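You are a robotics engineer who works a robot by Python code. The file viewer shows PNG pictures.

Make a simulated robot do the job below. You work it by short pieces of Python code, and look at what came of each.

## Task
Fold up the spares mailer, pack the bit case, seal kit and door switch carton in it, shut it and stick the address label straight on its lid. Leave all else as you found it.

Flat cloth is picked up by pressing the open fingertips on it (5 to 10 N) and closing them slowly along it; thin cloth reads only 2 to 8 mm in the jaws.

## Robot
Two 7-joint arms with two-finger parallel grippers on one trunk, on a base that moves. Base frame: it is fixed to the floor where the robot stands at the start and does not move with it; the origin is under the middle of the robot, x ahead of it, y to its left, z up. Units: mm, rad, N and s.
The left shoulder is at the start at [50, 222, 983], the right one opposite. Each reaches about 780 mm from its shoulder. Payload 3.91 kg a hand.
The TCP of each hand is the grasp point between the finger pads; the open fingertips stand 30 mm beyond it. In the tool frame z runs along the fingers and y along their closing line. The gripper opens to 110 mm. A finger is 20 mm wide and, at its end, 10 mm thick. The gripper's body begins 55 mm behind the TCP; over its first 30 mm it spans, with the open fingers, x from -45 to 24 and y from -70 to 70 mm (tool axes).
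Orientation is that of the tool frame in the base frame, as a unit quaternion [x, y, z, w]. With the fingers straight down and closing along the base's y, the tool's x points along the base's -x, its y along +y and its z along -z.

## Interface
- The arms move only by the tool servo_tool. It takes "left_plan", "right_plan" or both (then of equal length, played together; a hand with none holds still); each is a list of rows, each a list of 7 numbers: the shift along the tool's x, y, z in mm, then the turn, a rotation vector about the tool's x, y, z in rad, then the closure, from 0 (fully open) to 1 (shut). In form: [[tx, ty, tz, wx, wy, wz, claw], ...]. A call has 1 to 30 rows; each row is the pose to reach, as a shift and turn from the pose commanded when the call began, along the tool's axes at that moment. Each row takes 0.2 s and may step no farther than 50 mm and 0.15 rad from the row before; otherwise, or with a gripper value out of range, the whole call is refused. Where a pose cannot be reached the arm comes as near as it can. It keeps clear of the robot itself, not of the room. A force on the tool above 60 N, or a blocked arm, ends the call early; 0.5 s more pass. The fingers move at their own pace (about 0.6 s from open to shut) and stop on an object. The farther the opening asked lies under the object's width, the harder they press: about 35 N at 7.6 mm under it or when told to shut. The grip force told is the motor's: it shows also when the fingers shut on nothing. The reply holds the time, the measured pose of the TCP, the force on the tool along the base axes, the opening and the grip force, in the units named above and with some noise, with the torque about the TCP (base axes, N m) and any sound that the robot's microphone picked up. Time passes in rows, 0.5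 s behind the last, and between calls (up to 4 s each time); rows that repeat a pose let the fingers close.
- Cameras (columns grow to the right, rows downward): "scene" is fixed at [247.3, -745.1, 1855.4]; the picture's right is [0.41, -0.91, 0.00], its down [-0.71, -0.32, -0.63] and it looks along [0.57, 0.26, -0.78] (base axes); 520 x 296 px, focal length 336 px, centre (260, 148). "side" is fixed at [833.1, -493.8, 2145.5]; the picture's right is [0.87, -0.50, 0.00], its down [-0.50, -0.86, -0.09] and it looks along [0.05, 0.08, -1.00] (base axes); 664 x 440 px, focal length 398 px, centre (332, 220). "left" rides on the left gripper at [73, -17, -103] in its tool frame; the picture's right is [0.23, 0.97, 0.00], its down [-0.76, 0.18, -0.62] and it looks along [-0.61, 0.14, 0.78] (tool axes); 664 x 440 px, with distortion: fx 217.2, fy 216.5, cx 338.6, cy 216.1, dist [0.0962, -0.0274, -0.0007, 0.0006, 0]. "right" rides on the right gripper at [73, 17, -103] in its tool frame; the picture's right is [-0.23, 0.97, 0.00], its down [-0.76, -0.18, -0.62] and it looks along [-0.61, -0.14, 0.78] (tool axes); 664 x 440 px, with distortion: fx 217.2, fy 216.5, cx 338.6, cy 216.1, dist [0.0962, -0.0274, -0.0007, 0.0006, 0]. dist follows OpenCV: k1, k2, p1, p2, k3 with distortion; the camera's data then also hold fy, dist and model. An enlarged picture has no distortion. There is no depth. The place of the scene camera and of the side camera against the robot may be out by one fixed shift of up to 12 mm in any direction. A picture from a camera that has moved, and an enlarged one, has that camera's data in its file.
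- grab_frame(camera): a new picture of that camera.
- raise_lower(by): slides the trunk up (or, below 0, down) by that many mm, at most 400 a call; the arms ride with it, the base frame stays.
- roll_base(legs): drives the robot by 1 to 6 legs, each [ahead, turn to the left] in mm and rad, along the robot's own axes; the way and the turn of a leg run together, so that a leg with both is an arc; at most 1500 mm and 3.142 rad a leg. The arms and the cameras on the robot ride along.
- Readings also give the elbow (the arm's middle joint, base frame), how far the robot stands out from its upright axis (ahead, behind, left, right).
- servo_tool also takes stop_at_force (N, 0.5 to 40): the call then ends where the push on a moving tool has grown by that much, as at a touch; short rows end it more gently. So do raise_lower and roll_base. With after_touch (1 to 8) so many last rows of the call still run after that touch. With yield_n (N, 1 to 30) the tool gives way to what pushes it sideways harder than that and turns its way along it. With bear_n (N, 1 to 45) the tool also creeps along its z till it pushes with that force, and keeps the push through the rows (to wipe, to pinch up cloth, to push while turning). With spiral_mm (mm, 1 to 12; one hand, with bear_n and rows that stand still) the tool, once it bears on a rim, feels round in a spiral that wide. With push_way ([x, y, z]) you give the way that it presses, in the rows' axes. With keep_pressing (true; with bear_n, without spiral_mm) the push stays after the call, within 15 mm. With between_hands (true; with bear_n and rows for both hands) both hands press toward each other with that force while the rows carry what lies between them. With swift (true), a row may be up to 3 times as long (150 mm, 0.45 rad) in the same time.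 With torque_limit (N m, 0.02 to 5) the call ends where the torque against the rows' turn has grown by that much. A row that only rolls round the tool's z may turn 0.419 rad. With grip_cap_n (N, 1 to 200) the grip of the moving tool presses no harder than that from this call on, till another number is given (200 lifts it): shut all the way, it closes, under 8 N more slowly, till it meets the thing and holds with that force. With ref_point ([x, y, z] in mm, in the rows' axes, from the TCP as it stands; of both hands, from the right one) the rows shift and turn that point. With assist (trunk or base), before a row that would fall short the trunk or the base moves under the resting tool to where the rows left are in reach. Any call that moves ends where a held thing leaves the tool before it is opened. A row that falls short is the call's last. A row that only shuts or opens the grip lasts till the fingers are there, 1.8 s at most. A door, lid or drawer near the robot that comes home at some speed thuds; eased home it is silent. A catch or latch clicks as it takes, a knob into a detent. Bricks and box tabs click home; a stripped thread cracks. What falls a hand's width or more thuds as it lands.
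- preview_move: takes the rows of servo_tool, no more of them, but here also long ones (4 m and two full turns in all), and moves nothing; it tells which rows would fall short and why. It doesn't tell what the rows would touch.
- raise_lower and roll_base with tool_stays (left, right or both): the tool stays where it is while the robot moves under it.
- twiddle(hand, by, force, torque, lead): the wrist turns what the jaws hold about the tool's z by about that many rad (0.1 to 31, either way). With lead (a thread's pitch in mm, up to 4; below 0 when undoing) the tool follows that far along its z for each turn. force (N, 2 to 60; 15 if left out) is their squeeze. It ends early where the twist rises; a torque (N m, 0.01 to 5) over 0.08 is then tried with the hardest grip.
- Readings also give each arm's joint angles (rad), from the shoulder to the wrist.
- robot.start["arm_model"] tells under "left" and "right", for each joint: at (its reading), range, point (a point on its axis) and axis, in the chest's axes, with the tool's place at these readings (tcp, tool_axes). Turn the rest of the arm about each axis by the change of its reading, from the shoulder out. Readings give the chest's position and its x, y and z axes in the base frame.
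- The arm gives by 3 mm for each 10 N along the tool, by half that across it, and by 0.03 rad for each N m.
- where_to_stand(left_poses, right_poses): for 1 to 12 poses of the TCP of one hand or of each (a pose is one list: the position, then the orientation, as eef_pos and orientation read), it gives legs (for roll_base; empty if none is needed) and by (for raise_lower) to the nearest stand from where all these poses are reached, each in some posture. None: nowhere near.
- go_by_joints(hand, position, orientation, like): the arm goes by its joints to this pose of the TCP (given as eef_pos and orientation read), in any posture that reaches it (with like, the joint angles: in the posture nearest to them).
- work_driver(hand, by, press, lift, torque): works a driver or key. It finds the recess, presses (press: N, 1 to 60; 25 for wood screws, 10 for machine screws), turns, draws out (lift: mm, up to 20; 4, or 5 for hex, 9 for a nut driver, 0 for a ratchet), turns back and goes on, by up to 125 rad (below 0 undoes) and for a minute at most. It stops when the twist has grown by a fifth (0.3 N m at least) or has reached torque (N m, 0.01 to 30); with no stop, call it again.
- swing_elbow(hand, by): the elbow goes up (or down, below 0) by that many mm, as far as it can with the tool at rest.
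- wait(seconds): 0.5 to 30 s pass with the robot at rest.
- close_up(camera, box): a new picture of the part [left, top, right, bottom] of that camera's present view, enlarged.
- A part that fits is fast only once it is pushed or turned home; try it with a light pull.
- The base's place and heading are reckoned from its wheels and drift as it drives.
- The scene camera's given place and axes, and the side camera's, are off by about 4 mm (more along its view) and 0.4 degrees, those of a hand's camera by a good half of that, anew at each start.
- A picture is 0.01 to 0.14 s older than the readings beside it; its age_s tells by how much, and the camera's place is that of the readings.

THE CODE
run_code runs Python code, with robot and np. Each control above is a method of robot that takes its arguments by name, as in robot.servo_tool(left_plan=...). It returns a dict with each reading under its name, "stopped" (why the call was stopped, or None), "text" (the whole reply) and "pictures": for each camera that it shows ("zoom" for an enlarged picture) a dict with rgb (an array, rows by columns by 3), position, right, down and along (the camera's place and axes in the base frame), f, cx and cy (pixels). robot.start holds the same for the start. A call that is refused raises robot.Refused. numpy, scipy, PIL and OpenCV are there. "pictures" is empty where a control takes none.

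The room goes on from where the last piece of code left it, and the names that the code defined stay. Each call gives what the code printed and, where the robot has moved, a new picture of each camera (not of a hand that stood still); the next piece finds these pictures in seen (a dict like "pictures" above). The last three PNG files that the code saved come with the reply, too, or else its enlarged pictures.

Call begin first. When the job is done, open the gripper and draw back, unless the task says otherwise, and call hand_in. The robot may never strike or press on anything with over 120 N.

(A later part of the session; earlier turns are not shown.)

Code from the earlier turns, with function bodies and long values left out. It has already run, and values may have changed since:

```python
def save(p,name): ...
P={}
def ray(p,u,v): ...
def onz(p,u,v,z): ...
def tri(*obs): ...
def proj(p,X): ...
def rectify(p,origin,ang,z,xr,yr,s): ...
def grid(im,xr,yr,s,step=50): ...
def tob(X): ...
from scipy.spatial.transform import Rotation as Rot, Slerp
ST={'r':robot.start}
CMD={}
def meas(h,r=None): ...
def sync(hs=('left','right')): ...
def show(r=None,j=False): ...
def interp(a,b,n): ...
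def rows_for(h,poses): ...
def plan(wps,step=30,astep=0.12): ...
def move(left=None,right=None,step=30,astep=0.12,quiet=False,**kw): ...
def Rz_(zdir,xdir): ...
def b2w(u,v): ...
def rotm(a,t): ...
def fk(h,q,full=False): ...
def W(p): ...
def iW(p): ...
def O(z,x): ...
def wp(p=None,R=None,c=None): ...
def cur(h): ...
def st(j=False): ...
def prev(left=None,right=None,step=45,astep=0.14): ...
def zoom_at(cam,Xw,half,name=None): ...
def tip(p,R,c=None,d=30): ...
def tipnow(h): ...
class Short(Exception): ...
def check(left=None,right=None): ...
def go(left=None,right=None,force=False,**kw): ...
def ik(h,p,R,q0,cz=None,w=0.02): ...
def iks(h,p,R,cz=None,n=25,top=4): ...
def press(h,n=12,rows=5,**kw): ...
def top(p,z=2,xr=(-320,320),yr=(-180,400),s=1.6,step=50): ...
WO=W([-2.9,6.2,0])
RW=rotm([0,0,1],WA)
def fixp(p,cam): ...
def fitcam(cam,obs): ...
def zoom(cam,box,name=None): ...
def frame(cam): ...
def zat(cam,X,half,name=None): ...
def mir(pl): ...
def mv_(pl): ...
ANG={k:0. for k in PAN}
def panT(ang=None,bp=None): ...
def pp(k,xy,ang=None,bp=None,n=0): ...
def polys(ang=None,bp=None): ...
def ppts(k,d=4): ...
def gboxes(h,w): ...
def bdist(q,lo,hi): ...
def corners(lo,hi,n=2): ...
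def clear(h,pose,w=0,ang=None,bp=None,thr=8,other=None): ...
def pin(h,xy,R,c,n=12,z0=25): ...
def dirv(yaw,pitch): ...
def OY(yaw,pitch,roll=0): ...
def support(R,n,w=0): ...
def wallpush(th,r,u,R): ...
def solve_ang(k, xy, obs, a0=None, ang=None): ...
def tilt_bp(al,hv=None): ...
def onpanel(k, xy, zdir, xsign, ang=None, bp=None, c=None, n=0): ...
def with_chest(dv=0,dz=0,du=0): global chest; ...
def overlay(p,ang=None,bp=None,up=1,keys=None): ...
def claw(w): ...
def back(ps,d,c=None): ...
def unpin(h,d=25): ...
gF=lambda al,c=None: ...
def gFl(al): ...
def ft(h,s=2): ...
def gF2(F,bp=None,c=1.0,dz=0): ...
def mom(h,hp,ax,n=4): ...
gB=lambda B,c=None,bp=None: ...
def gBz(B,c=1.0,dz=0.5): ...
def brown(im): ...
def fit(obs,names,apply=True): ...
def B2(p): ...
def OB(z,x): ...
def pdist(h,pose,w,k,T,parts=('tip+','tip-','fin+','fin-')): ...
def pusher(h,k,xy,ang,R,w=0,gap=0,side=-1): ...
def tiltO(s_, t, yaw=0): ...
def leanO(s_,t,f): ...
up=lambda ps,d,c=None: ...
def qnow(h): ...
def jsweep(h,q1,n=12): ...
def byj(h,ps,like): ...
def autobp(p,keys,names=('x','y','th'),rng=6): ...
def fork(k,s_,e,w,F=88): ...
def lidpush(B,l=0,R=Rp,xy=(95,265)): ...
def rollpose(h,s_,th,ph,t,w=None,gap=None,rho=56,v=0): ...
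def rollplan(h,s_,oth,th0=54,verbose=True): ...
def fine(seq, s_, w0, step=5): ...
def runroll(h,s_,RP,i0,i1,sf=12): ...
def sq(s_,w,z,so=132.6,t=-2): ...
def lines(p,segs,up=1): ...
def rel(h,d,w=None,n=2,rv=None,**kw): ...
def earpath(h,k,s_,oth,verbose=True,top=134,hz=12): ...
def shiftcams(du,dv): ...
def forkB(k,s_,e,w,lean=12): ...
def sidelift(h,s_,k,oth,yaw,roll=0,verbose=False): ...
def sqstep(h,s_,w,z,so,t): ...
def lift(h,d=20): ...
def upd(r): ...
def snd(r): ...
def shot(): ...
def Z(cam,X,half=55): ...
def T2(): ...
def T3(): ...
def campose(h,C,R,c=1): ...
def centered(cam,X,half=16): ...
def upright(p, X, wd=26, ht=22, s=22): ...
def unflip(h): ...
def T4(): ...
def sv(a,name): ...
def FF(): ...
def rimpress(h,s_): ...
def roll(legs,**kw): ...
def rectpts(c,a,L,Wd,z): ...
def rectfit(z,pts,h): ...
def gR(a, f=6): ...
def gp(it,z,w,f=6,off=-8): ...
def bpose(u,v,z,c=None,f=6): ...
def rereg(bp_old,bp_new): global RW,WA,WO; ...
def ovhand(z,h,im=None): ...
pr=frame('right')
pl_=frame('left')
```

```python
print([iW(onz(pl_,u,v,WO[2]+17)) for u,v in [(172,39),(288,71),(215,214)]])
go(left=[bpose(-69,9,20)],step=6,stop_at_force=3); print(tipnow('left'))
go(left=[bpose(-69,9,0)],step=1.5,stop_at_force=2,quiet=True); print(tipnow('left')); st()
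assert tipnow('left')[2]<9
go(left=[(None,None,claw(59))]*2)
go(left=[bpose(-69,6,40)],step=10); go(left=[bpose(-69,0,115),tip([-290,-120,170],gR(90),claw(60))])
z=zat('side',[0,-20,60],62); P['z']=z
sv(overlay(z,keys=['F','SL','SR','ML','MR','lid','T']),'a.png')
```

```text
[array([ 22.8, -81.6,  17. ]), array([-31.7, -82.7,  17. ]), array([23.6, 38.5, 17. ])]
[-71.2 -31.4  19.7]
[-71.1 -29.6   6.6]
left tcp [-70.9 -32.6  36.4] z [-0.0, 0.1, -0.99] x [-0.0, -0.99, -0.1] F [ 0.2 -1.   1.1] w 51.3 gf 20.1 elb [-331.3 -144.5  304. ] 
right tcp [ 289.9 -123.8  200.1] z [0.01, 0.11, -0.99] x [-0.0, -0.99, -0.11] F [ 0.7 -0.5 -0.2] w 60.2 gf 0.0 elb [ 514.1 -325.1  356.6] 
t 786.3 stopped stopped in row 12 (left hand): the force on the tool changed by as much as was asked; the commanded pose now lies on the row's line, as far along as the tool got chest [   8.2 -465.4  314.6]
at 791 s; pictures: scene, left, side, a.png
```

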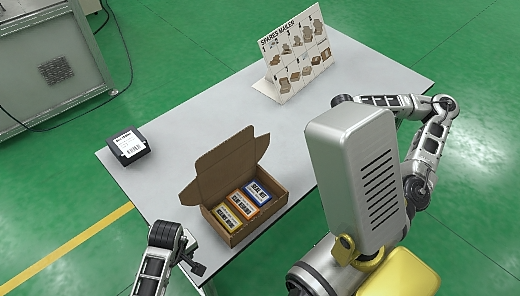

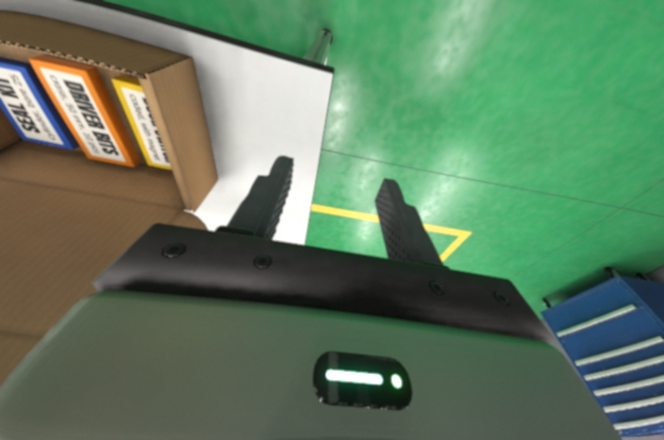

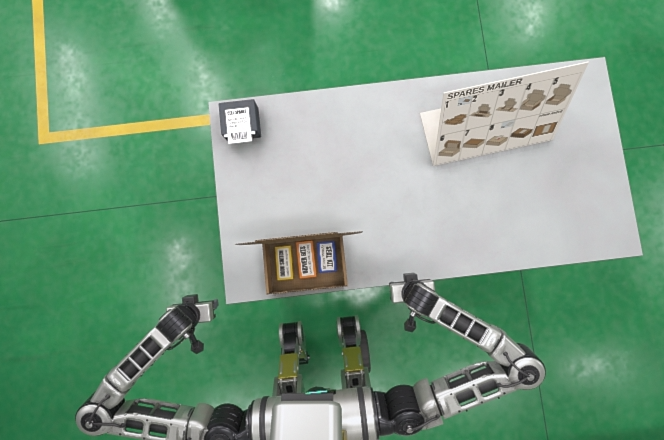

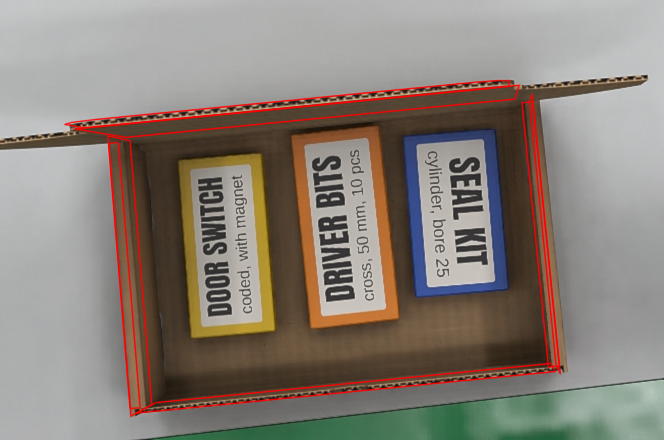

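```python
z=P['z']; ANG.update({'ML':88,'IL':92,'MR':88,'IR':92})
fit([(z,(131,416),'SL',(-204.7,-82.5,-1.3)),(z,(109,140),'SL',(-204.7,80,-1.3)),(z,(566,373),'SR',(204.7,-82.5,-1.3)),(z,(540,100),'SR',(204.7,80,-1.3)),(z,(647,77),'DR',(184,286)),(z,(516,83),'T',(110.7,372)),(z,(69,126),'T',(-110.7,372))],['x','y','th','lid'])
def gT(t,c=1.0): return onpanel('T',(72,364),(-0.707,-0.707),-1,{'T':t},None,c)
holdL=tip(B2([-123.2,-25,48]),leanO(-1,0,0),1.0)
q=qnow('right')
for t in (0,25,50,75,100):
    g=gT(t); q,e,el,wr=ik('right',g[0],g[1],q); print(t,iW(g[0]),np.round(q,2),round(e,4),el,wr,clear('right',g,2.6,{'T':t},other=(holdL[0],holdL[1],9)))
print(check(right=[tip([290,-60,300],gR(90)),back(gT(0,claw(30)),80),gT(0),gT(33),gT(66),gT(100),back(gT(60),60)]))
```

```text
{'x': 1.8, 'y': -40.4, 'th': -0.4, 'lid': 0.2} res [ 0.9  0.1  0.9 -0.1 -0.3  1.  -1.5 -1.3  1.6  0.6 -1.4 -0.1 -0.1 -0.2]
0 [ 74.3  36.8 283.2] [ 1.9  0.7 -1.8  1.5 -0.7  1.1 -0.9] 0.0 [ 399.8 -181.9  400.6] [208.6  33.9 417.5] [(-0.0, 'fin+', 'T'), (0.0, 'fin-', 'T'), (-0.0, 'tip+', 'T'), (0.0, 'tip-', 'T')]
25 [ 74.2  16.7 278.4] [ 2.   0.8 -1.9  1.9 -1.1  0.7 -0.9] 0.0 [ 437.3 -218.1  407.7] [208.1 -42.8 399.3] [(0.0, 'fin+', 'T'), (-0.0, 'fin-', 'T'), (0.0, 'tip+', 'T'), (-0.0, 'tip-', 'T')]
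50 [ 74.1   0.6 265.6] [ 2.1  0.9 -2.1  2.2 -2.   0.3 -0.2] 0.0 [ 455.1 -240.5  410.8] [ 207.7 -104.6  350.5] [(-0.0, 'fin+', 'T'), (-0.0, 'fin-', 'T'), (-0.0, 'tip+', 'T'), (-0.0, 'tip-', 'T')]
75 [ 74.   -8.7 247.2] [ 1.3  1.  -1.4  2.3 -2.8  0.5 -0.3] 0.0 [ 474.7 -248.4  268.2] [ 207.4 -139.9  280.1] [(-0.0, 'fin+', 'T'), (0.0, 'fin-', 'T'), (-0.0, 'tip+', 'T'), (0.0, 'tip-', 'T')]
100 [ 74.   -9.3 226.6] [ 0.3  0.7 -0.6  2.2 -2.8  0.3 -1.2] 0.0 [ 417.4 -315.5  105.4] [ 207.4 -142.2  201.3] [(-0.0, 'fin+', 'T'), (-0.0, 'fin-', 'T'), (-0.0, 'tip+', 'T'), (0.0, 'tip-', 'T')]
(True, 'every row is in reach')
at 791 s; pictures: scene, side
```

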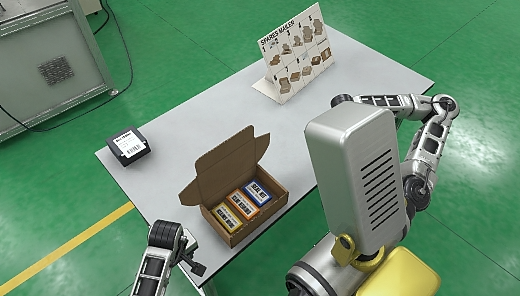

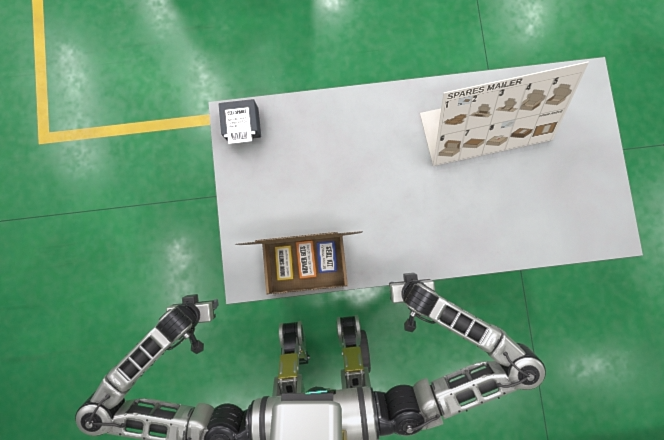

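```python
def gT(t,c=1.0): return onpanel('T',(70,366),(-0.42,-0.907),-1,{'T':t},None,c)
q=qnow('right')
for t in (0,33,66,100):
    g=gT(t); q,e,el,wr=ik('right',g[0],g[1],q); print(t,np.round(q,2),round(e,4),el,wr,[c for c in clear('right',g,2.6,{'T':t},other=(holdL[0],holdL[1],9)) if c[2]!='T'])
Rl_=leanO(-1,0,0)
go(left=[tip(B2([-150,-25,130]),Rl_,claw(32)),tip(B2([-123.2,-25,100]),Rl_,claw(32))])
go(left=[tip(B2([-123.2,-25,48]),Rl_,claw(32))],step=12,stop_at_force=5)
go(left=[(None,None,1.0)]*3,grip_cap_n=35); st()
go(right=[tip([290,-60,330],gR(90),claw(30)),back(gT(0,claw(30)),100),back(gT(0,claw(30)),62)]); st(True)
pr=frame('right'); sv(overlay(pr,up=1.5,keys=['T','lid','DL','DR']),'a.png')
```

```text
0 [ 2.   0.5 -1.8  1.4 -0.9  1.3 -0.7] 0.0001 [ 357.  -168.   431.1] [152.1  33.7 457.6] []
33 [ 2.2  0.7 -2.   2.  -1.5  0.8 -0.3] 0.0001 [ 406.4 -216.7  456.7] [151.3 -86.7 420. ] []
66 [ 2.1  0.8 -2.1  2.4 -2.8  1.   0.3] 0.0 [ 421.2 -206.   415.9] [ 150.7 -167.2  322.9] []
100 [-0.1 -0.2 -0.2  2.3 -2.7  0.6 -2.2] 0.0 [ 169.  -414.3   24.6] [ 150.6 -181.1  193.8] []
left tcp [-122.3  -65.9   78.9] z [0.0, 0.0, -1.0] x [-0.0, -1.0, -0.0] F [ 0.8  1.4 -0.1] w 9.0 gf 35.5 elb [-387.3 -172.6  319.3] 
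right tcp [ 289.8 -123.8  200.2] z [0.01, 0.11, -0.99] x [-0.0, -0.99, -0.11] F [ 0.4 -0.1  0.1] w 60.2 gf 0.0 elb [ 512.3 -323.6  358.2] 
t 796.2 stopped None chest [   8.  -464.6  317.3]
left tcp [-122.1  -65.8   78.9] z [0.0, -0.0, -1.0] x [-0.0, -1.0, 0.0] F [-0.5 -0.4  0.2] w 9.0 gf 35.2 elb [-385.2 -173.7  318.3] ('q', [1.602, 0.672, -1.77, 1.934, -1.611, 1.393, -1.887])
right tcp [ 96.7  35.9 340.4] z [-0.41, 0.02, -0.91] x [-0.91, 0.0, 0.41] F [-0.7  0.   0.3] w 30.0 gf 0.0 elb [ 356.8 -185.7  452.6] ('q', [2.136, 0.517, -1.817, 1.299, -0.822, 1.435, -0.791])
t 801.1 stopped None chest [   8.  -464.6  315. ]
at 801 s; pictures: scene, right, left, side, a.png
```

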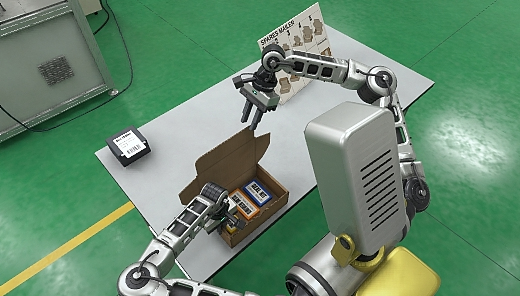

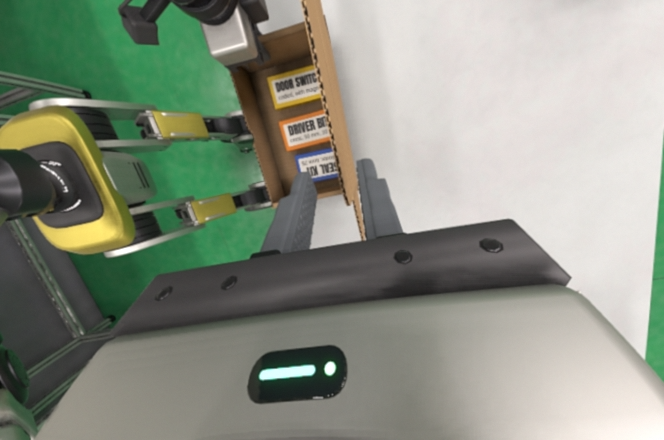

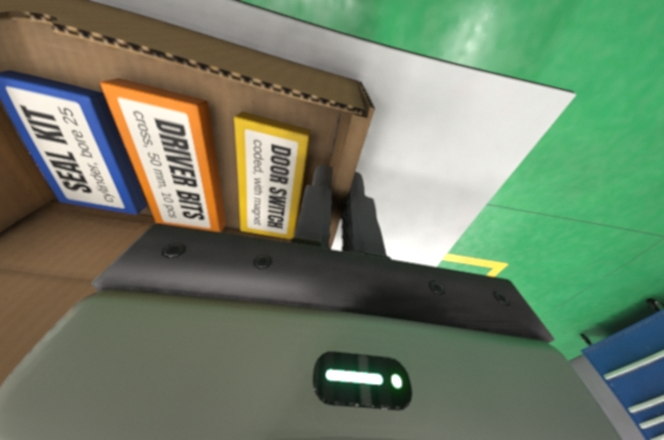

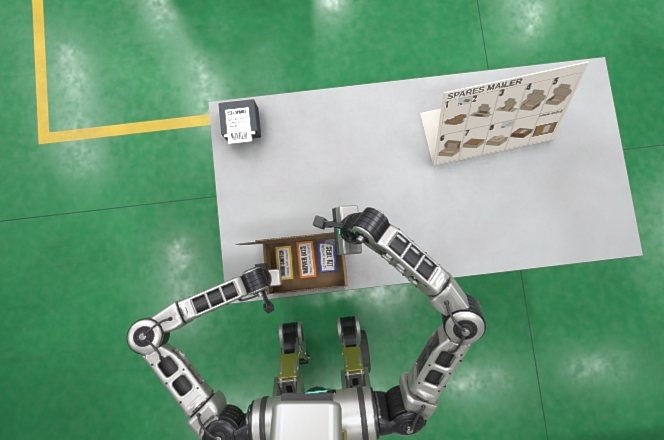

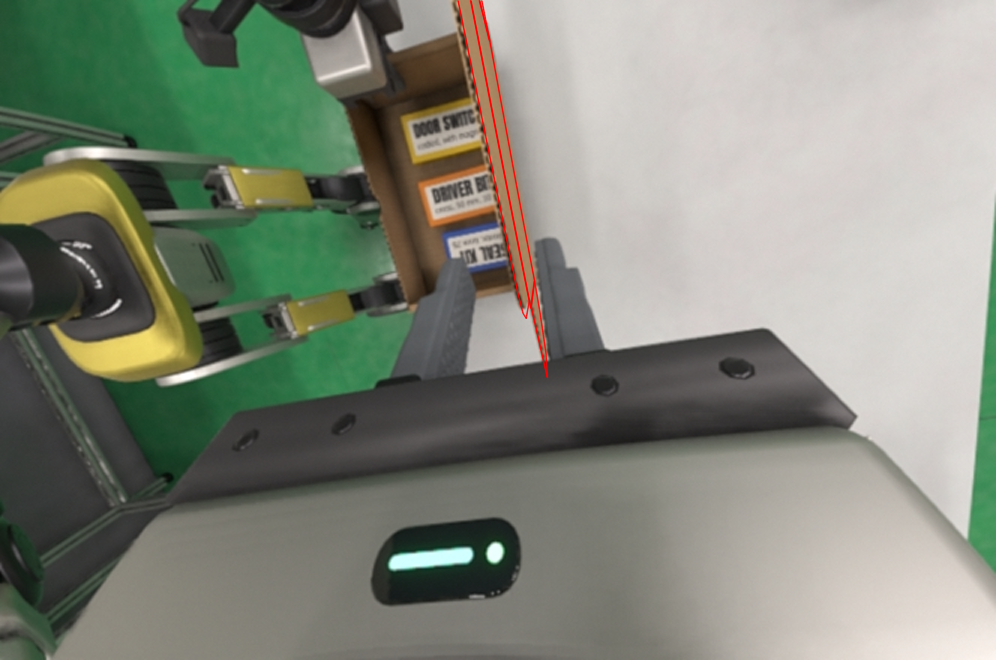

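```python
print(check(right=[gT(t) for t in (0,20,40,60,80,100)]))
go(right=[gT(0,claw(30))],step=12,stop_at_force=4)
go(right=[gT(0)]*3,grip_cap_n=40); st()
for t in (15,30,50):
    go(right=[gT(x) for x in (t-10,t-5,t)],astep=0.06)
    r=ST['r']; print(t,RW.T@np.array(r['right_contact_force']),r['right_width'],RW.T@np.array(r['left_contact_force']),qnow('right').round(2))
print([k for k in r if k.startswith('right')])
```

```text
(False, 'right hand would fall short: row 5, 6 (row 5: joint 5 at its end (1 is at the shoulder); short by 8.0 mm and 0.175 rad; another posture of the arm reaches the last pose; with assist the robot looks for a place from which the rows are in reach)')
left tcp [-122.2  -65.9   78.9] z [0.0, 0.0, -1.0] x [-0.0, -1.0, -0.0] F [-0.7  0.9 -0.1] w 9.0 gf 35.2 elb [-385.2 -173.7  318.3] 
right tcp [ 73.   37.5 284.5] z [-0.42, 0.01, -0.91] x [-0.91, -0.0, 0.42] F [-0.1 -0.6  0. ] w 2.3 gf 35.1 elb [ 353.5 -168.2  436. ] 
t 805.0 stopped None chest [   8.  -464.6  314.6]
15 [-0.  -1.6 -0.2] 2.3 [-0.9  1.4 -0.2] [ 2.1  0.6 -1.9  1.7 -1.1  1.  -0.7]
30 [-0.2 -2.5  1.9] 2.3 [-0.6  1.3  0.8] [ 2.2  0.7 -2.   1.9 -1.4  0.8 -0.4]
50 [ 0.8 -2.3  1.5] 2.3 [-0.9  1.  -0.6] [ 2.3  0.7 -2.1  2.2 -2.2  0.7  0.1]
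['right_eef_pos', 'right_orientation', 'right_contact_force', 'right_wrist_torque', 'right_width', 'right_finger_force', 'right_joint angles', 'right_elbow', "right joints allow a turn about the tool's z of"]
at 810 s; pictures: scene, right, side
```

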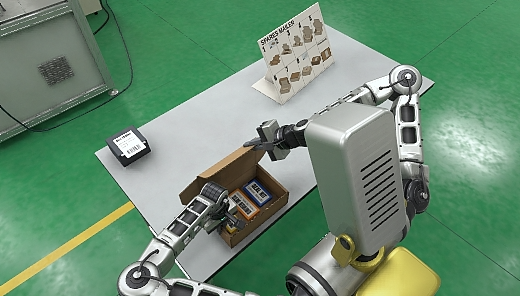

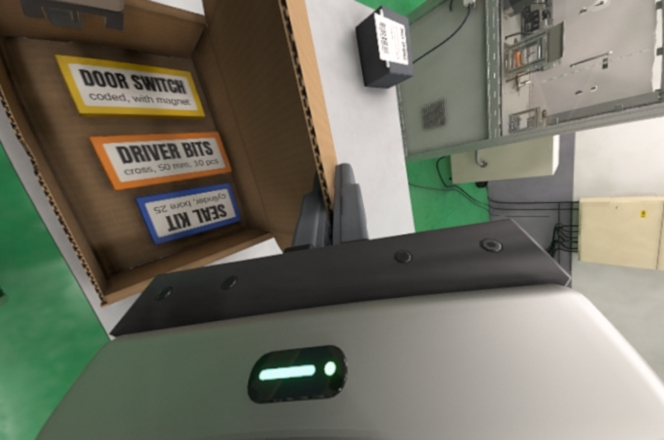

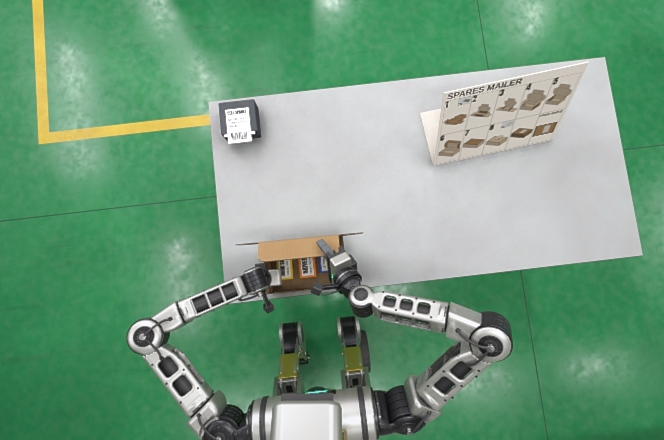

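```python
print(check(right=[gT(t) for t in (60,70,80,90,100)]))
for t in (50,75,100):
    g=gT(t); out=[]
    for j1 in (0.3,0.7,1.1,1.5,1.9,2.3):
        q0=qnow('right').copy(); q0[0]=j1; q0[2]=-j1; q0[4]=-2.0
        q,e,el,wr=ik('right',g[0],g[1],q0); print(t,np.round(q,2),round(e,3),el)
```

```text
(False, 'right hand would fall short: row 3, 4, 5 (row 3: joint 5 at its end (1 is at the shoulder); short by 8.0 mm and 0.157 rad; another posture of the arm reaches the last pose; with assist the robot looks for a place from which the rows are in reach)')
50 [ 1.2  0.7 -0.9  2.2 -2.3  1.4 -0.5] 0.0 [ 394.3 -179.6  227.1]
50 [ 1.3  0.7 -1.   2.2 -2.3  1.4 -0.4] 0.0 [ 410.2 -181.8  257.6]
50 [ 1.5  0.8 -1.2  2.2 -2.2  1.2 -0.3] 0.0 [ 425.5 -187.6  303.8]
50 [ 1.8  0.8 -1.6  2.2 -2.2  1.1 -0.1] 0.0 [ 432.2 -198.1  359.8]
50 [ 2.1  0.8 -1.9  2.2 -2.2  0.9  0. ] 0.0 [ 425.6 -212.9  418.7]
50 [ 2.3  0.7 -2.2  2.2 -2.2  0.7  0.2] 0.0 [ 405.4 -230.7  473.2]
75 [ 0.6  0.6 -0.6  2.4 -2.8  1.3 -0.8] 0.128 [ 436.1 -239.   187.3]
75 [ 0.6  0.6 -0.6  2.4 -2.8  1.3 -0.7] 0.114 [ 436.1 -236.1  191.3]
75 [ 0.6  0.6 -0.6  2.4 -2.8  1.3 -0.7] 0.12 [ 436.2 -237.4  189.6]
75 [ 0.9  0.8 -0.9  2.4 -2.8  1.2 -0.5] 0.131 [ 391.2 -250.7  123.1]
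75 [ 0.9  0.8 -0.9  2.4 -2.8  1.2 -0.5] 0.131 [ 391.4 -250.6  123.4]
75 [ 0.6  0.6 -0.6  2.4 -2.8  1.3 -0.7] 0.114 [ 436.1 -236.   191.3]
100 [-0.1 -0.1 -0.3  2.3 -2.8  0.6 -2. ] 0.0 [ 194.  -406.4   18.6]
100 [-0.1 -0.1 -0.3  2.3 -2.8  0.6 -2. ] 0.0 [ 185.5 -408.8   19.8]
100 [-0.1 -0.2 -0.2  2.3 -2.8  0.6 -2.1] 0.0 [ 176.4 -411.1   21.2]
100 [-0.1 -0.2 -0.2  2.3 -2.8  0.6 -2.1] 0.0 [ 176.1 -411.2   21.3]
100 [-0.1 -0.1 -0.3  2.3 -2.8  0.6 -2. ] 0.0 [ 189.3 -407.7   19.2]
100 [-0.1 -0.1 -0.2  2.3 -2.8  0.6 -2.1] 0.0 [ 183.5 -409.3   20. ]
at 810 s; pictures: scene, side
```

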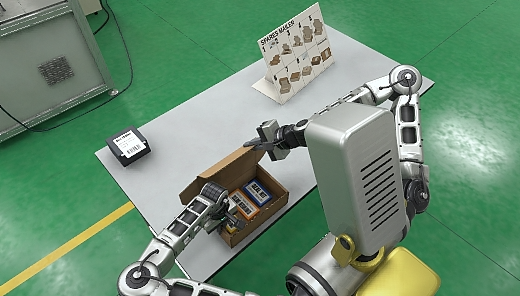

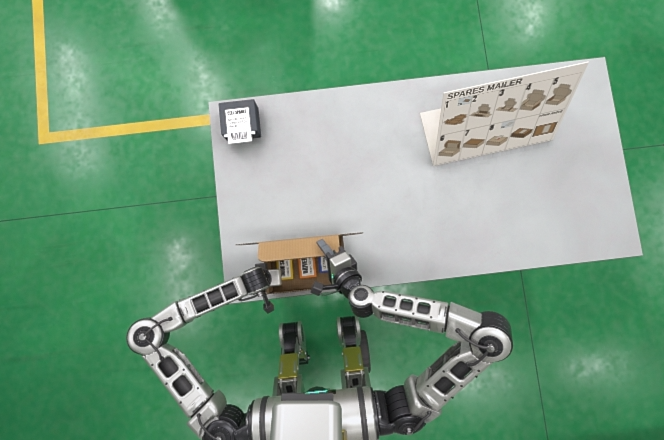

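```python
def pathq(h,poses,q0,cz=None,dv=0):
    q=np.array(q0,float); out=[]
    for g in poses:
        q,e,el,wr=ik(h,g[0]+RW@np.array([0,-dv,0]),g[1],q,cz); out.append((q.copy(),e,el))
    return out
for cz in (315,200,100,20):
  for dv in (0,-80):
    o=pathq('right',[gT(t) for t in range(50,101,5)],qnow('right'),cz,dv)
    print(cz,dv,'err',round(max(x[1] for x in o),3),np.round(o[0][0],1),np.round(o[5][0],1),np.round(o[-1][0],1),o[-1][2])
print()
for zd,xs in (((0,-1),1),((0,-1),-1),((-0.42,-0.9),1),((-0.9,-0.42),-1),((0.42,-0.9),1)):
    ps=[onpanel('T',(70,366),zd,xs,{'T':t}) for t in range(10,101,6)]
    for q0 in ([2,0.6,-1.9,1.7,-1.1,1,-0.7],[2,0.6,-1.9,1.7,2.0,-1,2.4],[2,0.6,-1.9,1.7,2.0,-1,-0.7],[2,0.6,-1.9,1.7,-1.1,1,2.4]):
        o=pathq('right',ps,q0)
        if max(x[1] for x in o)<0.01: print(zd,xs,np.round(o[0][0],1),np.round(o[8][0],1),np.round(o[-1][0],1),o[-1][2])
```

```text
315 0 err 0.124 [ 2.3  0.7 -2.1  2.2 -2.2  0.7  0.1] [ 0.6  0.6 -0.6  2.4 -2.8  1.3 -0.7] [-0.1 -0.3 -0.2  2.3 -2.7  0.7 -2.3] [ 150.2 -417.    27.4]
315 -80 err 0.083 [ 2.2  0.6 -2.1  1.9 -2.   0.6 -0.1] [ 0.8  0.5 -0.7  2.1 -2.8  1.1 -0.8] [ 0.2 -0.3 -0.1  2.  -2.6  0.6 -2.3] [ 153.  -342.3   35.2]
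200 0 err 0.144 [ 2.5  0.7 -2.1  2.1 -1.6  0.8 -0.3] [ 2.4  0.8 -2.1  2.4 -2.6  0.9  0.3] [ 0.3 -0.4 -0.1  2.4 -2.8  1.1 -2.1] [ 115.3 -318.4  -59.3]
200 -80 err 0.084 [ 2.4  0.6 -2.1  1.8 -1.5  0.7 -0.5] [ 2.3  0.7 -2.1  2.1 -2.6  0.7  0.2] [ 0.5 -0.4 -0.1  2.1 -2.8  1.  -2.1] [ 116.5 -270.8  -37.3]
100 0 err 0.029 [ 2.6  0.6 -1.9  1.8 -1.3  0.9 -0.6] [ 2.7  0.7 -2.1  2.2 -2.1  0.7  0. ] [ 1.4  0.7 -0.9  2.4 -2.8  1.2 -0.5] [ 408.4 -176.4   63.1]
100 -80 err 0.026 [ 2.5  0.5 -1.9  1.5 -1.2  0.9 -0.8] [ 2.6  0.6 -2.1  1.9 -2.1  0.6 -0. ] [ 1.   0.4 -0.5  2.1 -2.8  1.  -1.1] [ 326.9 -160.6  -27.3]
20 0 err 0.0 [ 2.7  0.5 -1.8  1.5 -1.1  1.1 -0.7] [ 2.8  0.7 -2.   1.9 -1.7  0.7 -0.3] [ 2.6  0.7 -2.   2.2 -2.7  0.9  0.2] [ 417.7 -288.5  215.5]
20 -80 err 0.0 [ 2.5  0.4 -1.9  1.2 -1.1  1.1 -0.9] [ 2.7  0.6 -2.1  1.7 -1.7  0.6 -0.4] [ 2.4  0.7 -2.   1.9 -2.8  0.7  0.2] [ 401.2 -244.5  197.1]

(0, -1) 1 [ 2.   0.4 -1.6  1.5  1.8 -1.6 -0.5] [ 2.   0.5 -1.8  2.2  0.9 -1.5  0.3] [ 1.7  0.3 -2.2  2.2 -0.3 -2.   0.5] [ 311.9 -125.9  331.9]
(0, -1) 1 [ 2.2  0.3 -2.   1.5  2.  -1.4 -0.5] [ 2.4  0.3 -2.2  2.2  1.  -1.2  0.5] [ 2.1 -0.1 -2.5  2.2  0.3 -2.   1.1] [ 192.4 -147.4  447.4]
(0, -1) -1 [ 2.2  0.3 -2.   1.5 -1.1  1.4 -0.5] [ 2.4  0.3 -2.2  2.2 -2.2  1.2  0.5] [ 2.1 -0.1 -2.5  2.2 -2.8  2.   1.1] [ 189.3 -148.8  449.1]
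(0, -1) -1 [ 2.   0.4 -1.6  1.5 -1.4  1.6 -0.5] [ 2.   0.5 -1.8  2.2 -2.3  1.5  0.3] [ 2.1 -0.1 -2.5  2.2 -2.8  2.   1.1] [ 189.3 -148.8  449.1]
(-0.42, -0.9) 1 [ 1.9  0.6 -1.5  1.6  1.9 -1.3 -0.6] [ 1.8  0.8 -1.7  2.3  0.7 -1.  -0. ] [ 1.4  0.8 -1.9  2.3 -0.7 -1.2  0.2] [ 430.3 -197.2  265.6]
(-0.42, -0.9) 1 [ 2.1  0.6 -1.8  1.6  2.1 -1.1 -0.7] [ 2.2  0.8 -2.   2.3  0.7 -0.9  0.2] [ 1.7  0.7 -2.2  2.3 -0.6 -1.4  0.4] [ 406.5 -172.5  328.2]
(-0.9, -0.42) -1 [ 1.7  0.9 -1.6  1.6 -0.6  0.8 -1.2] [ 1.5  1.1 -1.5  2.1 -1.   0.3 -1.7] [ 0.6  0.9 -0.8  2.1 -1.   0.3 -2.8] [ 451.3 -285.5  160.9]
(-0.9, -0.42) -1 [ 1.7  0.9 -1.6  1.6  2.5 -0.8  1.9] [ 1.5  1.1 -1.5  2.1  2.2 -0.3  1.4] [ 0.6  0.9 -0.8  2.1  2.2 -0.3  0.3] [ 451.3 -285.5  160.9]
(-0.9, -0.42) -1 [ 2.3  0.6 -2.5  1.6  0.4  0.8 -1.9] [ 1.9  1.  -2.1  2.1  0.2  0.2 -2.8] [ 0.7  0.9 -0.9  2.1 -0.8  0.2 -3. ] [ 458.5 -280.9  176.1]
(-0.9, -0.42) -1 [ 1.5  0.8 -1.3  1.6 -0.8  0.9 -1.1] [ 1.3  1.  -1.2  2.1 -1.2  0.4 -1.6] [ 0.6  0.9 -0.7  2.1 -1.1  0.3 -2.7] [ 445.7 -288.5  150.8]
(0.42, -0.9) 1 [ 2.1  0.1 -1.8  1.3  1.7 -1.9 -0.5] [ 2.2  0.1 -2.   2.   1.2 -1.7  0.4] [ 2.1 -0.3 -2.5  2.   1.  -2.   1.3] [ 117.5 -172.5  453. ]
(0.42, -0.9) 1 [ 2.2  0.  -2.1  1.3  2.  -1.7 -0.5] [ 2.5 -0.1 -2.3  2.   1.4 -1.4  0.5] [ 2.2 -0.4 -2.5  2.   1.  -1.9  1.3] [ 105.9 -181.6  458.4]
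at 810 s; pictures: none, as the robot has not moved
```

```python
go(right=[gT(t) for t in (40,30,20,14)],astep=0.08); print(RW.T@np.array(ST['r']['right_contact_force']))
go(right=[gT(14,claw(30))]*2); go(right=[back(gT(14,claw(30)),100)])
go(right=[(W([330,-60,330]),CMD['right'][1],None)])
def gD(s_,D,a,c=1.0,al=45,d=50,s=112):
    zd=(-s_*np.cos(np.radians(al)),-np.sin(np.radians(al))); k='DR' if s_>0 else 'DL'
    return onpanel(k,(s_*(116.2+d),158.3+s),zd,-s_,{k:D,'lid':a},None,c)
seq=[(D,0) for D in range(0,93,10)]+[(93,a) for a in range(0,56,5)]
for h,s_ in (('right',1),('left',-1)):
  for dv in (0,-70):
    for q0 in ([2,0.9,-1.9,1.7,-1.1,1,-0.7],[2,0.9,-1.9,1.7,2.0,-1,2.4],[2,0.9,-1.9,1.7,2.0,-1,-2.4]):
        o=pathq(h,[gD(s_,*x) for x in seq],q0,None,dv)
        print(h,dv,round(max(x[1] for x in o),3),np.round(o[0][0],1),np.round(o[10][0],1),np.round(o[16][0],1),np.round(o[-1][0],1))
for D,a in [(0,0),(45,0),(93,0),(93,30),(93,45),(93,55)]:
    print(D,a,iW(gD(1,D,a)[0]),[c for c in clear('right',gD(1,D,a),2.6,{'DR':D,'DL':D,'lid':a,'T':60},thr=14) if c[2]!='DR'])
```

```text
[2.1 0.5 0.9]
right 0 0.311 [ 1.7  0.9 -1.8  1.5 -0.8  1.1 -1.2] [ 2.   0.6 -2.   2.2 -2.2  1.3  1.9] [ 2.   0.2 -2.5  2.4 -2.8  1.9  2.6] [ 1.8 -0.1 -2.5  2.2 -2.8  2.   2.7]
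right 0 0.713 [ 1.7  0.9 -1.8  1.5  2.4 -1.1  2. ] [ 0.5 -0.2 -0.4  2.2  2.8  2.   0.2] [-0.1  0.1 -0.6  2.4  2.4  1.2  0.6] [-0.3  0.2 -0.6  2.2  1.5  0.7  1.5]
right 0 0.507 [ 2.2  0.7 -2.5  2.1  1.3 -0.1 -3. ] [ 2.1  0.6 -2.   2.2  1.  -1.3 -1.3] [ 1.8  0.3 -2.3  2.4  0.2 -1.9 -0.7] [ 1.   0.5 -2.1  2.2 -1.  -2.  -1.3]
right -70 0.224 [ 1.7  0.7 -1.7  1.1 -0.7  1.2 -1.3] [ 2.2  0.5 -2.2  2.  -2.1  1.   1.8] [ 2.   0.2 -2.5  2.2 -2.8  1.6  2.6] [ 1.8 -0.1 -2.5  2.  -2.8  2.   2.7]
right -70 0.648 [ 1.7  0.7 -1.7  1.1  2.4 -1.2  1.8] [ 2.1  0.5 -2.5  1.6  2.7 -0.   3. ] [ 0.1  0.  -0.5  2.2  2.6  1.1  0.5] [-0.2 -0.1 -0.4  2.   1.5  0.4  1.5]
right -70 0.224 [ 2.   0.5 -2.4  1.1 -0.1  1.1 -1.6] [ 2.2  0.4 -2.3  2.  -2.1  1.   1.8] [ 2.   0.2 -2.5  2.2 -2.8  1.6  2.6] [ 1.8 -0.1 -2.5  2.  -2.8  2.   2.7]
left 0 0.318 [ 1.7  0.9 -1.8  1.5 -0.7  1.1 -1.2] [ 2.   0.6 -2.   2.2 -2.2  1.3  1.8] [ 2.   0.1 -2.5  2.5 -2.8  1.8  2.7] [ 1.9 -0.  -2.5  2.2 -2.8  2.   2.7]
left 0 0.721 [ 1.7  0.9 -1.8  1.5  2.4 -1.1  1.9] [ 2.2  0.7 -2.5  1.8  2.7  0.   3. ] [-0.1  0.1 -0.6  2.5  2.5  1.2  0.6] [-0.4  0.2 -0.5  2.2  1.4  0.5  1.6]
left 0 0.536 [ 2.2  0.7 -2.5  2.1  1.3 -0.  -3. ] [ 2.   0.6 -1.9  2.2  0.9 -1.3 -1.4] [ 1.7  0.5 -2.3  2.5  0.  -1.9 -0.9] [ 1.1  0.6 -2.2  2.2 -0.9 -2.  -1.2]
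left -70 0.249 [ 1.7  0.6 -1.7  1.  -0.7  1.3 -1.4] [ 2.2  0.5 -2.2  2.  -2.1  1.   1.7] [ 2.1  0.2 -2.5  2.2 -2.8  1.5  2.6] [ 1.8 -0.1 -2.5  2.  -2.8  2.   2.7]
left -70 0.63 [ 1.7  0.6 -1.7  1.   2.5 -1.3  1.8] [ 2.1  0.6 -2.5  1.6  2.7 -0.1  3. ] [ 0.1 -0.  -0.4  2.2  2.6  1.1  0.4] [-0.3 -0.4 -0.1  2.   2.4 -0.1  0.4]
left -70 0.249 [ 2.   0.5 -2.4  1.  -0.1  1.2 -1.6] [ 2.2  0.4 -2.3  2.  -2.1  1.   1.8] [ 2.1  0.2 -2.5  2.2 -2.8  1.5  2.6] [ 1.8 -0.1 -2.5  2.  -2.8  2.   2.7]
0 0 [168.5  38.  189.5] []
45 0 [153.6   2.7 189.1] []
93 0 [115.6 -11.6 189. ] []
93 30 [115.2 -60.5 148.5] []
93 45 [115.1 -75.4 120.2] [(8.5, 'motor', 'F'), (8.5, 'motor', 'SR'), (9.8, 'motor', 'FR'), (11.0, 'body', 'SR'), (12.8, 'motor', 'IR'), (12.8, 'motor', 'MR'), (13.0, 'body', 'F'), (13.9, 'body', 'IR'), (13.9, 'body', 'MR')]
93 55 [115.1 -81.1  99.6] [(-1.3, 'fin+', 'SR'), (-0.5, 'fin+', 'IR'), (-0.5, 'fin+', 'MR'), (0.4, 'fin+', 'F'), (0.9, 'fin-', 'F'), (2.2, 'fin+', 'FR'), (4.8, 'body', 'F'), (5.1, 'body', 'SR'), (5.3, 'motor', 'SR'), (5.8, 'motor', 'F'), (6.3, 'body', 'FR'), (6.4, 'motor', 'FR'), (8.3, 'fin-', 'IR'), (8.3, 'fin-', 'MR'), (9.0, 'tip+', 'IR'), (9.0, 'tip+', 'MR'), (9.3, 'tip+', 'SR'), (10.1, 'body', 'IR'), (10.8, 'motor', 'IR'), (12.0, 'tip-', 'IR'), (12.0, 'tip-', 'MR'), (12.8, 'body', 'MR'), (12.8, 'fin-', 'FR')]
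at 816 s; pictures: scene, right, side
```

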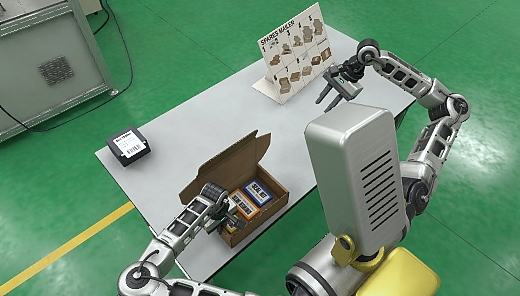

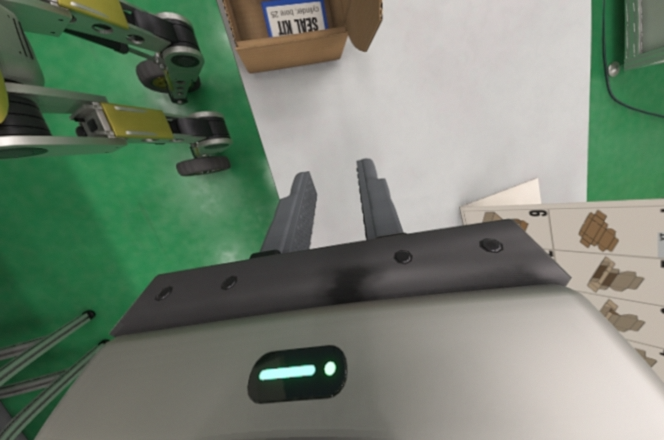

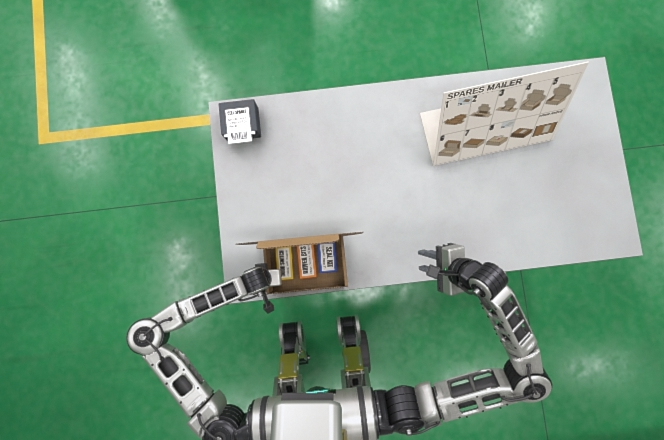

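```python
def gT(t,c=1.0): return onpanel('T',(98,364),(-0.95,-0.31),1,{'T':t},None,c)
o=pathq('right',[gT(t) for t in range(10,101,10)],[1.7,0.9,-1.6,1.6,-0.6,0.8,1.9])
for t,x in zip(range(10,101,10),o): print(t,np.round(x[0],1),round(x[1],3),x[2],[c for c in clear('right',gT(t),2.6,{'T':t},thr=14,other=(holdL[0],holdL[1],9)) if c[2]!='T'])
print(qnow('right'))
g0=back(gT(12,claw(34)),150); R0=CMD['right'][1]
print(iW(g0[0]), Rot.from_matrix(R0.T@g0[1]).as_rotvec())
```

```text
10 [ 1.6  0.9 -1.5  1.6 -0.5  0.9  1.8] 0.0 [ 453.5 -214.4  318.3] []
20 [ 1.6  1.  -1.5  1.7 -0.5  0.8  1.6] 0.0 [ 462.6 -225.   312.5] []
30 [ 1.5  1.  -1.4  1.8 -0.5  0.7  1.5] 0.0 [ 470.3 -235.1  305.1] []
40 [ 1.5  1.  -1.4  1.9 -0.6  0.6  1.3] 0.0 [ 476.5 -244.6  296.1] []
50 [ 1.4  1.1 -1.4  1.9 -0.6  0.5  1.1] 0.0 [ 481.2 -253.2  285.1] []
60 [ 1.3  1.1 -1.3  2.  -0.6  0.5  0.9] 0.0 [ 484.1 -260.9  271.6] []
70 [ 1.1  1.1 -1.2  2.  -0.6  0.4  0.7] 0.0 [ 484.8 -267.7  255. ] []
80 [ 1.   1.1 -1.1  2.  -0.6  0.4  0.5] 0.0 [ 483.  -273.9  235.2] []
90 [ 0.8  1.  -1.   2.  -0.5  0.4  0.2] 0.0 [ 478.  -279.7  212.5] []
100 [ 0.7  1.  -0.8  2.  -0.5  0.5 -0. ] 0.0 [ 469.6 -284.8  188.4] []
[ 2.4  1.3 -1.9  1.8 -1.   1.5 -1.1]
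[242.8  15.3 327.4] [-1.2  0.  -2.9]
at 816 s; pictures: none, as the robot has not moved
```

```python
pz=W([330,-30,320]); Rg=g0[1]
for k in (180,120,60,0):
    go(right=[(pz,Rg@rotm([0,0,1],np.radians(k)),claw(34))],astep=0.14)
    print(qnow('right').round(2))
z=zat('side',[0,0,200],62); P['z']=z; ANG['T']=14
sv(overlay(z,keys=['F','SL','SR','lid','T','DR','DL']),'a.png')
go(right=[back(gT(14,claw(34)),120),back(gT(14,claw(34)),55)])
pr=frame('right'); sv(overlay(pr,up=1.5,keys=['T','lid','DL','DR']),'b.png')
print(check(right=[gT(t) for t in (14,30,45,60,75,90,102)]))
```

```text
[ 2.1  1.3 -2.   1.4 -0.2  1.4 -1.7]
[ 2.   1.4 -1.9  1.4 -0.3  1.4 -2.7]
PREVIEW: right hand would fall short: row 2 (row 2: joint 6, 7 at its end (1 is at the shoulder); short by 1.0 mm and 0.087 rad; another posture of the arm reaches the last pose; with assist the robot looks for a place from which the rows are in reach)
Traceback (most recent call last):
  File "code143", line 3, in <module>
    go(right=[(pz,Rg@rotm([0,0,1],np.radians(k)),claw(34))],astep=0.14)
    ~~^^^^^^^^^^^^^^^^^^^^^^^^^^^^^^^^^^^^^^^^^^^^^^^^^^^^^^^^^^^^^^^^^
  File "code16", line 13, in go
    if not force: raise Short(t)
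                  ^^^^^^^^^^^^^^
Short: right hand would fall short: row 2 (row 2: joint 6, 7 at its end (1 is at the shoulder); short by 1.0 mm and 0.087 rad; another posture of the arm reaches the last pose; with assist the robot looks for a place from which the rows are in reach)
at 820 s; pictures: scene, right, side
```

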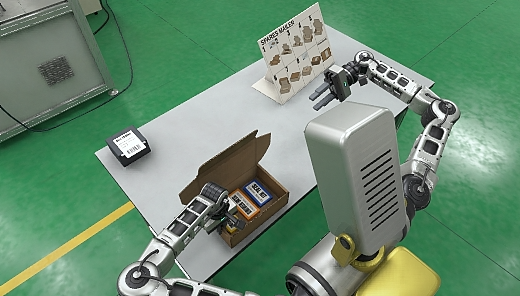

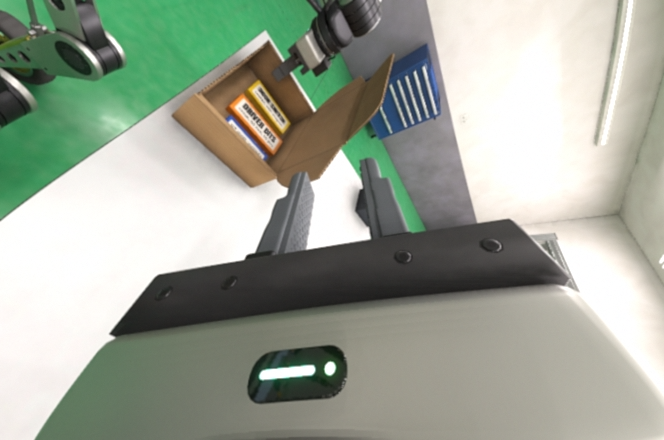

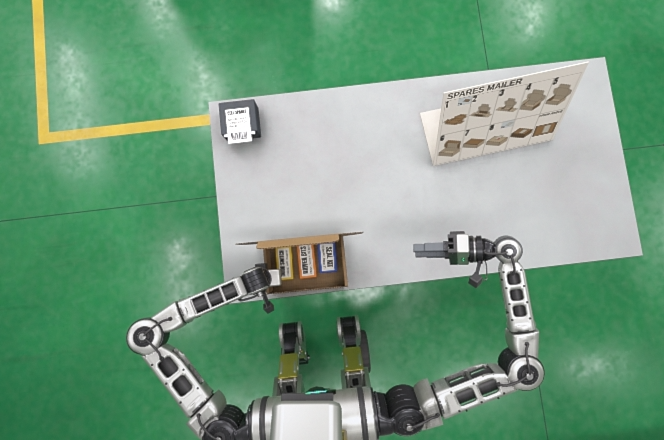

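```python
for k in (180,240,300,360):
    go(right=[(pz,Rg@rotm([0,0,1],np.radians(k)),claw(34))],astep=0.14)
    print(qnow('right').round(2))
z=zat('side',[0,0,200],62); P['z']=z; ANG['T']=14
sv(overlay(z,keys=['F','SL','SR','lid','T','DR','DL']),'a.png')
go(right=[back(gT(14,claw(34)),120),back(gT(14,claw(34)),55)])
pr=frame('right'); sv(overlay(pr,up=1.5,keys=['T','lid','DL','DR']),'b.png')
print(check(right=[gT(t) for t in (14,30,45,60,75,90,102)]))
```

```text
[ 2.1  1.3 -2.   1.4 -0.2  1.4 -1.7]
[ 2.1  1.3 -2.1  1.4 -0.2  1.4 -0.6]
[ 2.2  1.3 -2.1  1.4 -0.2  1.4  0.4]
[ 2.2  1.3 -2.1  1.4 -0.2  1.4  1.4]
(True, 'every row is in reach')
at 830 s; pictures: scene, right, side, a.png, b.png
```

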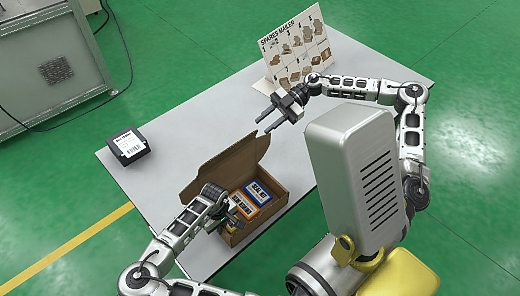

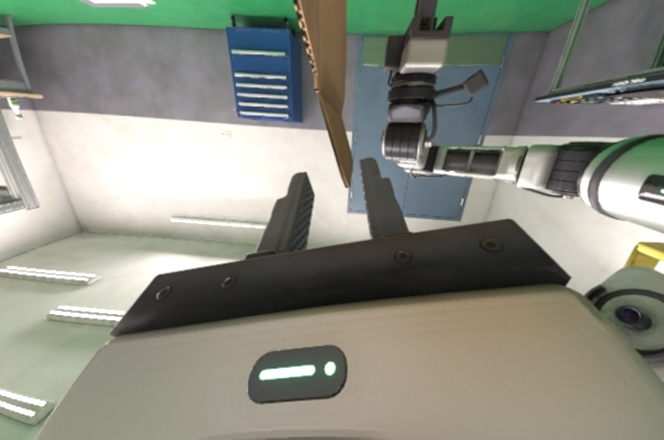

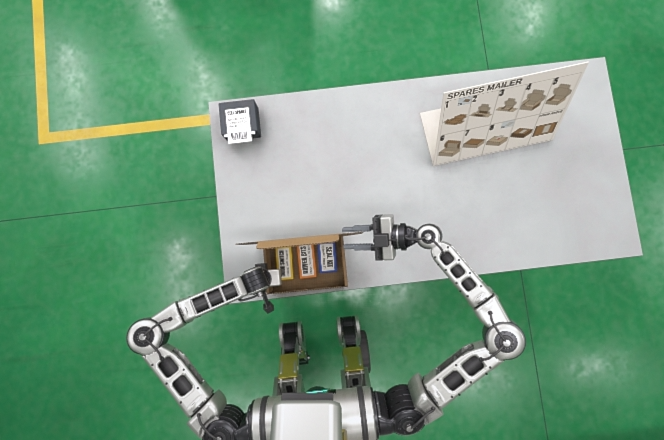

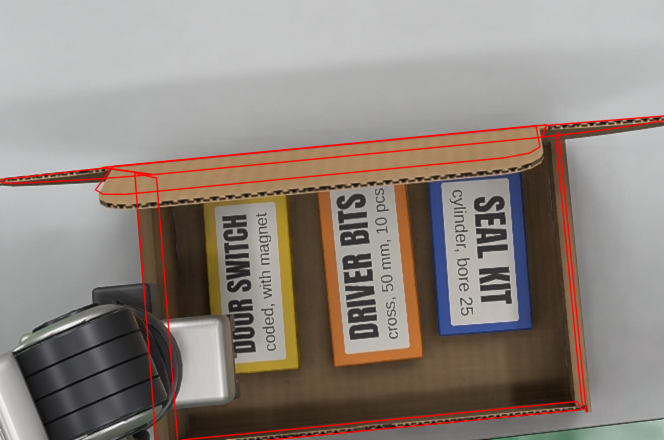

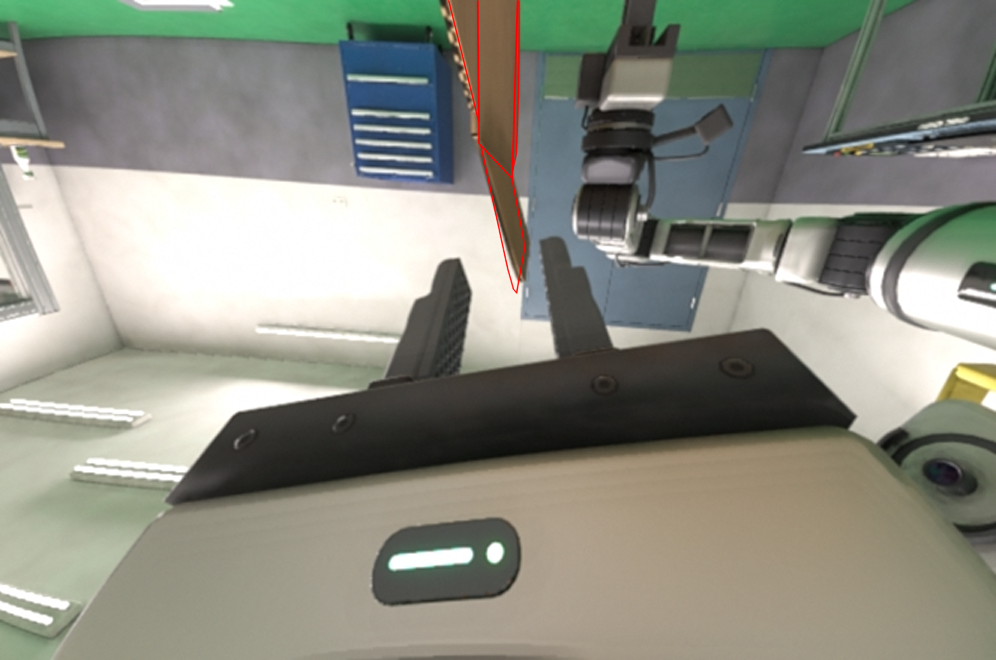

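```python
go(right=[back(gT(19,claw(34)),45)])
go(right=[gT(19,claw(34))],step=12,stop_at_force=4)
go(right=[gT(19)]*3,grip_cap_n=40); st()
for t in (35,50,65,80,95):
    go(right=[gT(x) for x in (t-10,t-5,t)],astep=0.06)
    r=ST['r']; print(t,RW.T@np.array(r['right_contact_force']),r['right_width'],RW.T@np.array(r['right_wrist_torque']),qnow('right').round(2))
pr=frame('right'); sv(overlay(pr,{'T':95},up=1.5,keys=['T','lid','DL','DR']),'b.png')
```

```text
left tcp [-122.3  -65.7   78.9] z [0.0, 0.0, -1.0] x [-0.0, -1.0, -0.0] F [ 0.6  0.2 -0.8] w 9.0 gf 35.3 elb [-385.2 -175.2  319.8] 
right tcp [101.1  21.4 280.5] z [-0.95, 0.11, -0.3] x [0.32, 0.32, -0.89] F [ 0.3 -0.6 -0.7] w 2.2 gf 35.5 elb [ 451.7 -228.3  378.8] 
t 834.0 stopped None chest [   8.7 -465.3  313.9]
35 [ 2.7 -1.6  1.7] 2.2 [-0.1 -0.1  0.2] [ 1.9  1.  -1.9  1.8 -0.1  0.6  1. ]
50 [ 1.3 -1.9  2.3] 2.2 [-0.2  0.   0.3] [ 1.8  1.1 -1.8  1.9 -0.1  0.5  0.8]
65 [ 2.6 -1.7  1.7] 2.2 [-0.2  0.1  0.4] [ 1.6  1.1 -1.7  2.  -0.1  0.4  0.4]
80 [ 0.8 -1.4  3.4] 2.2 [-0.1  0.1  0.3] [ 1.3  1.1 -1.5  2.  -0.1  0.4  0.1]
95 [ 1.2 -1.1  2.2] 2.2 [-0.1  0.1  0.3] [ 1.   1.1 -1.2  2.  -0.1  0.4 -0.3]
at 842 s; pictures: scene, right, side, b.png
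```

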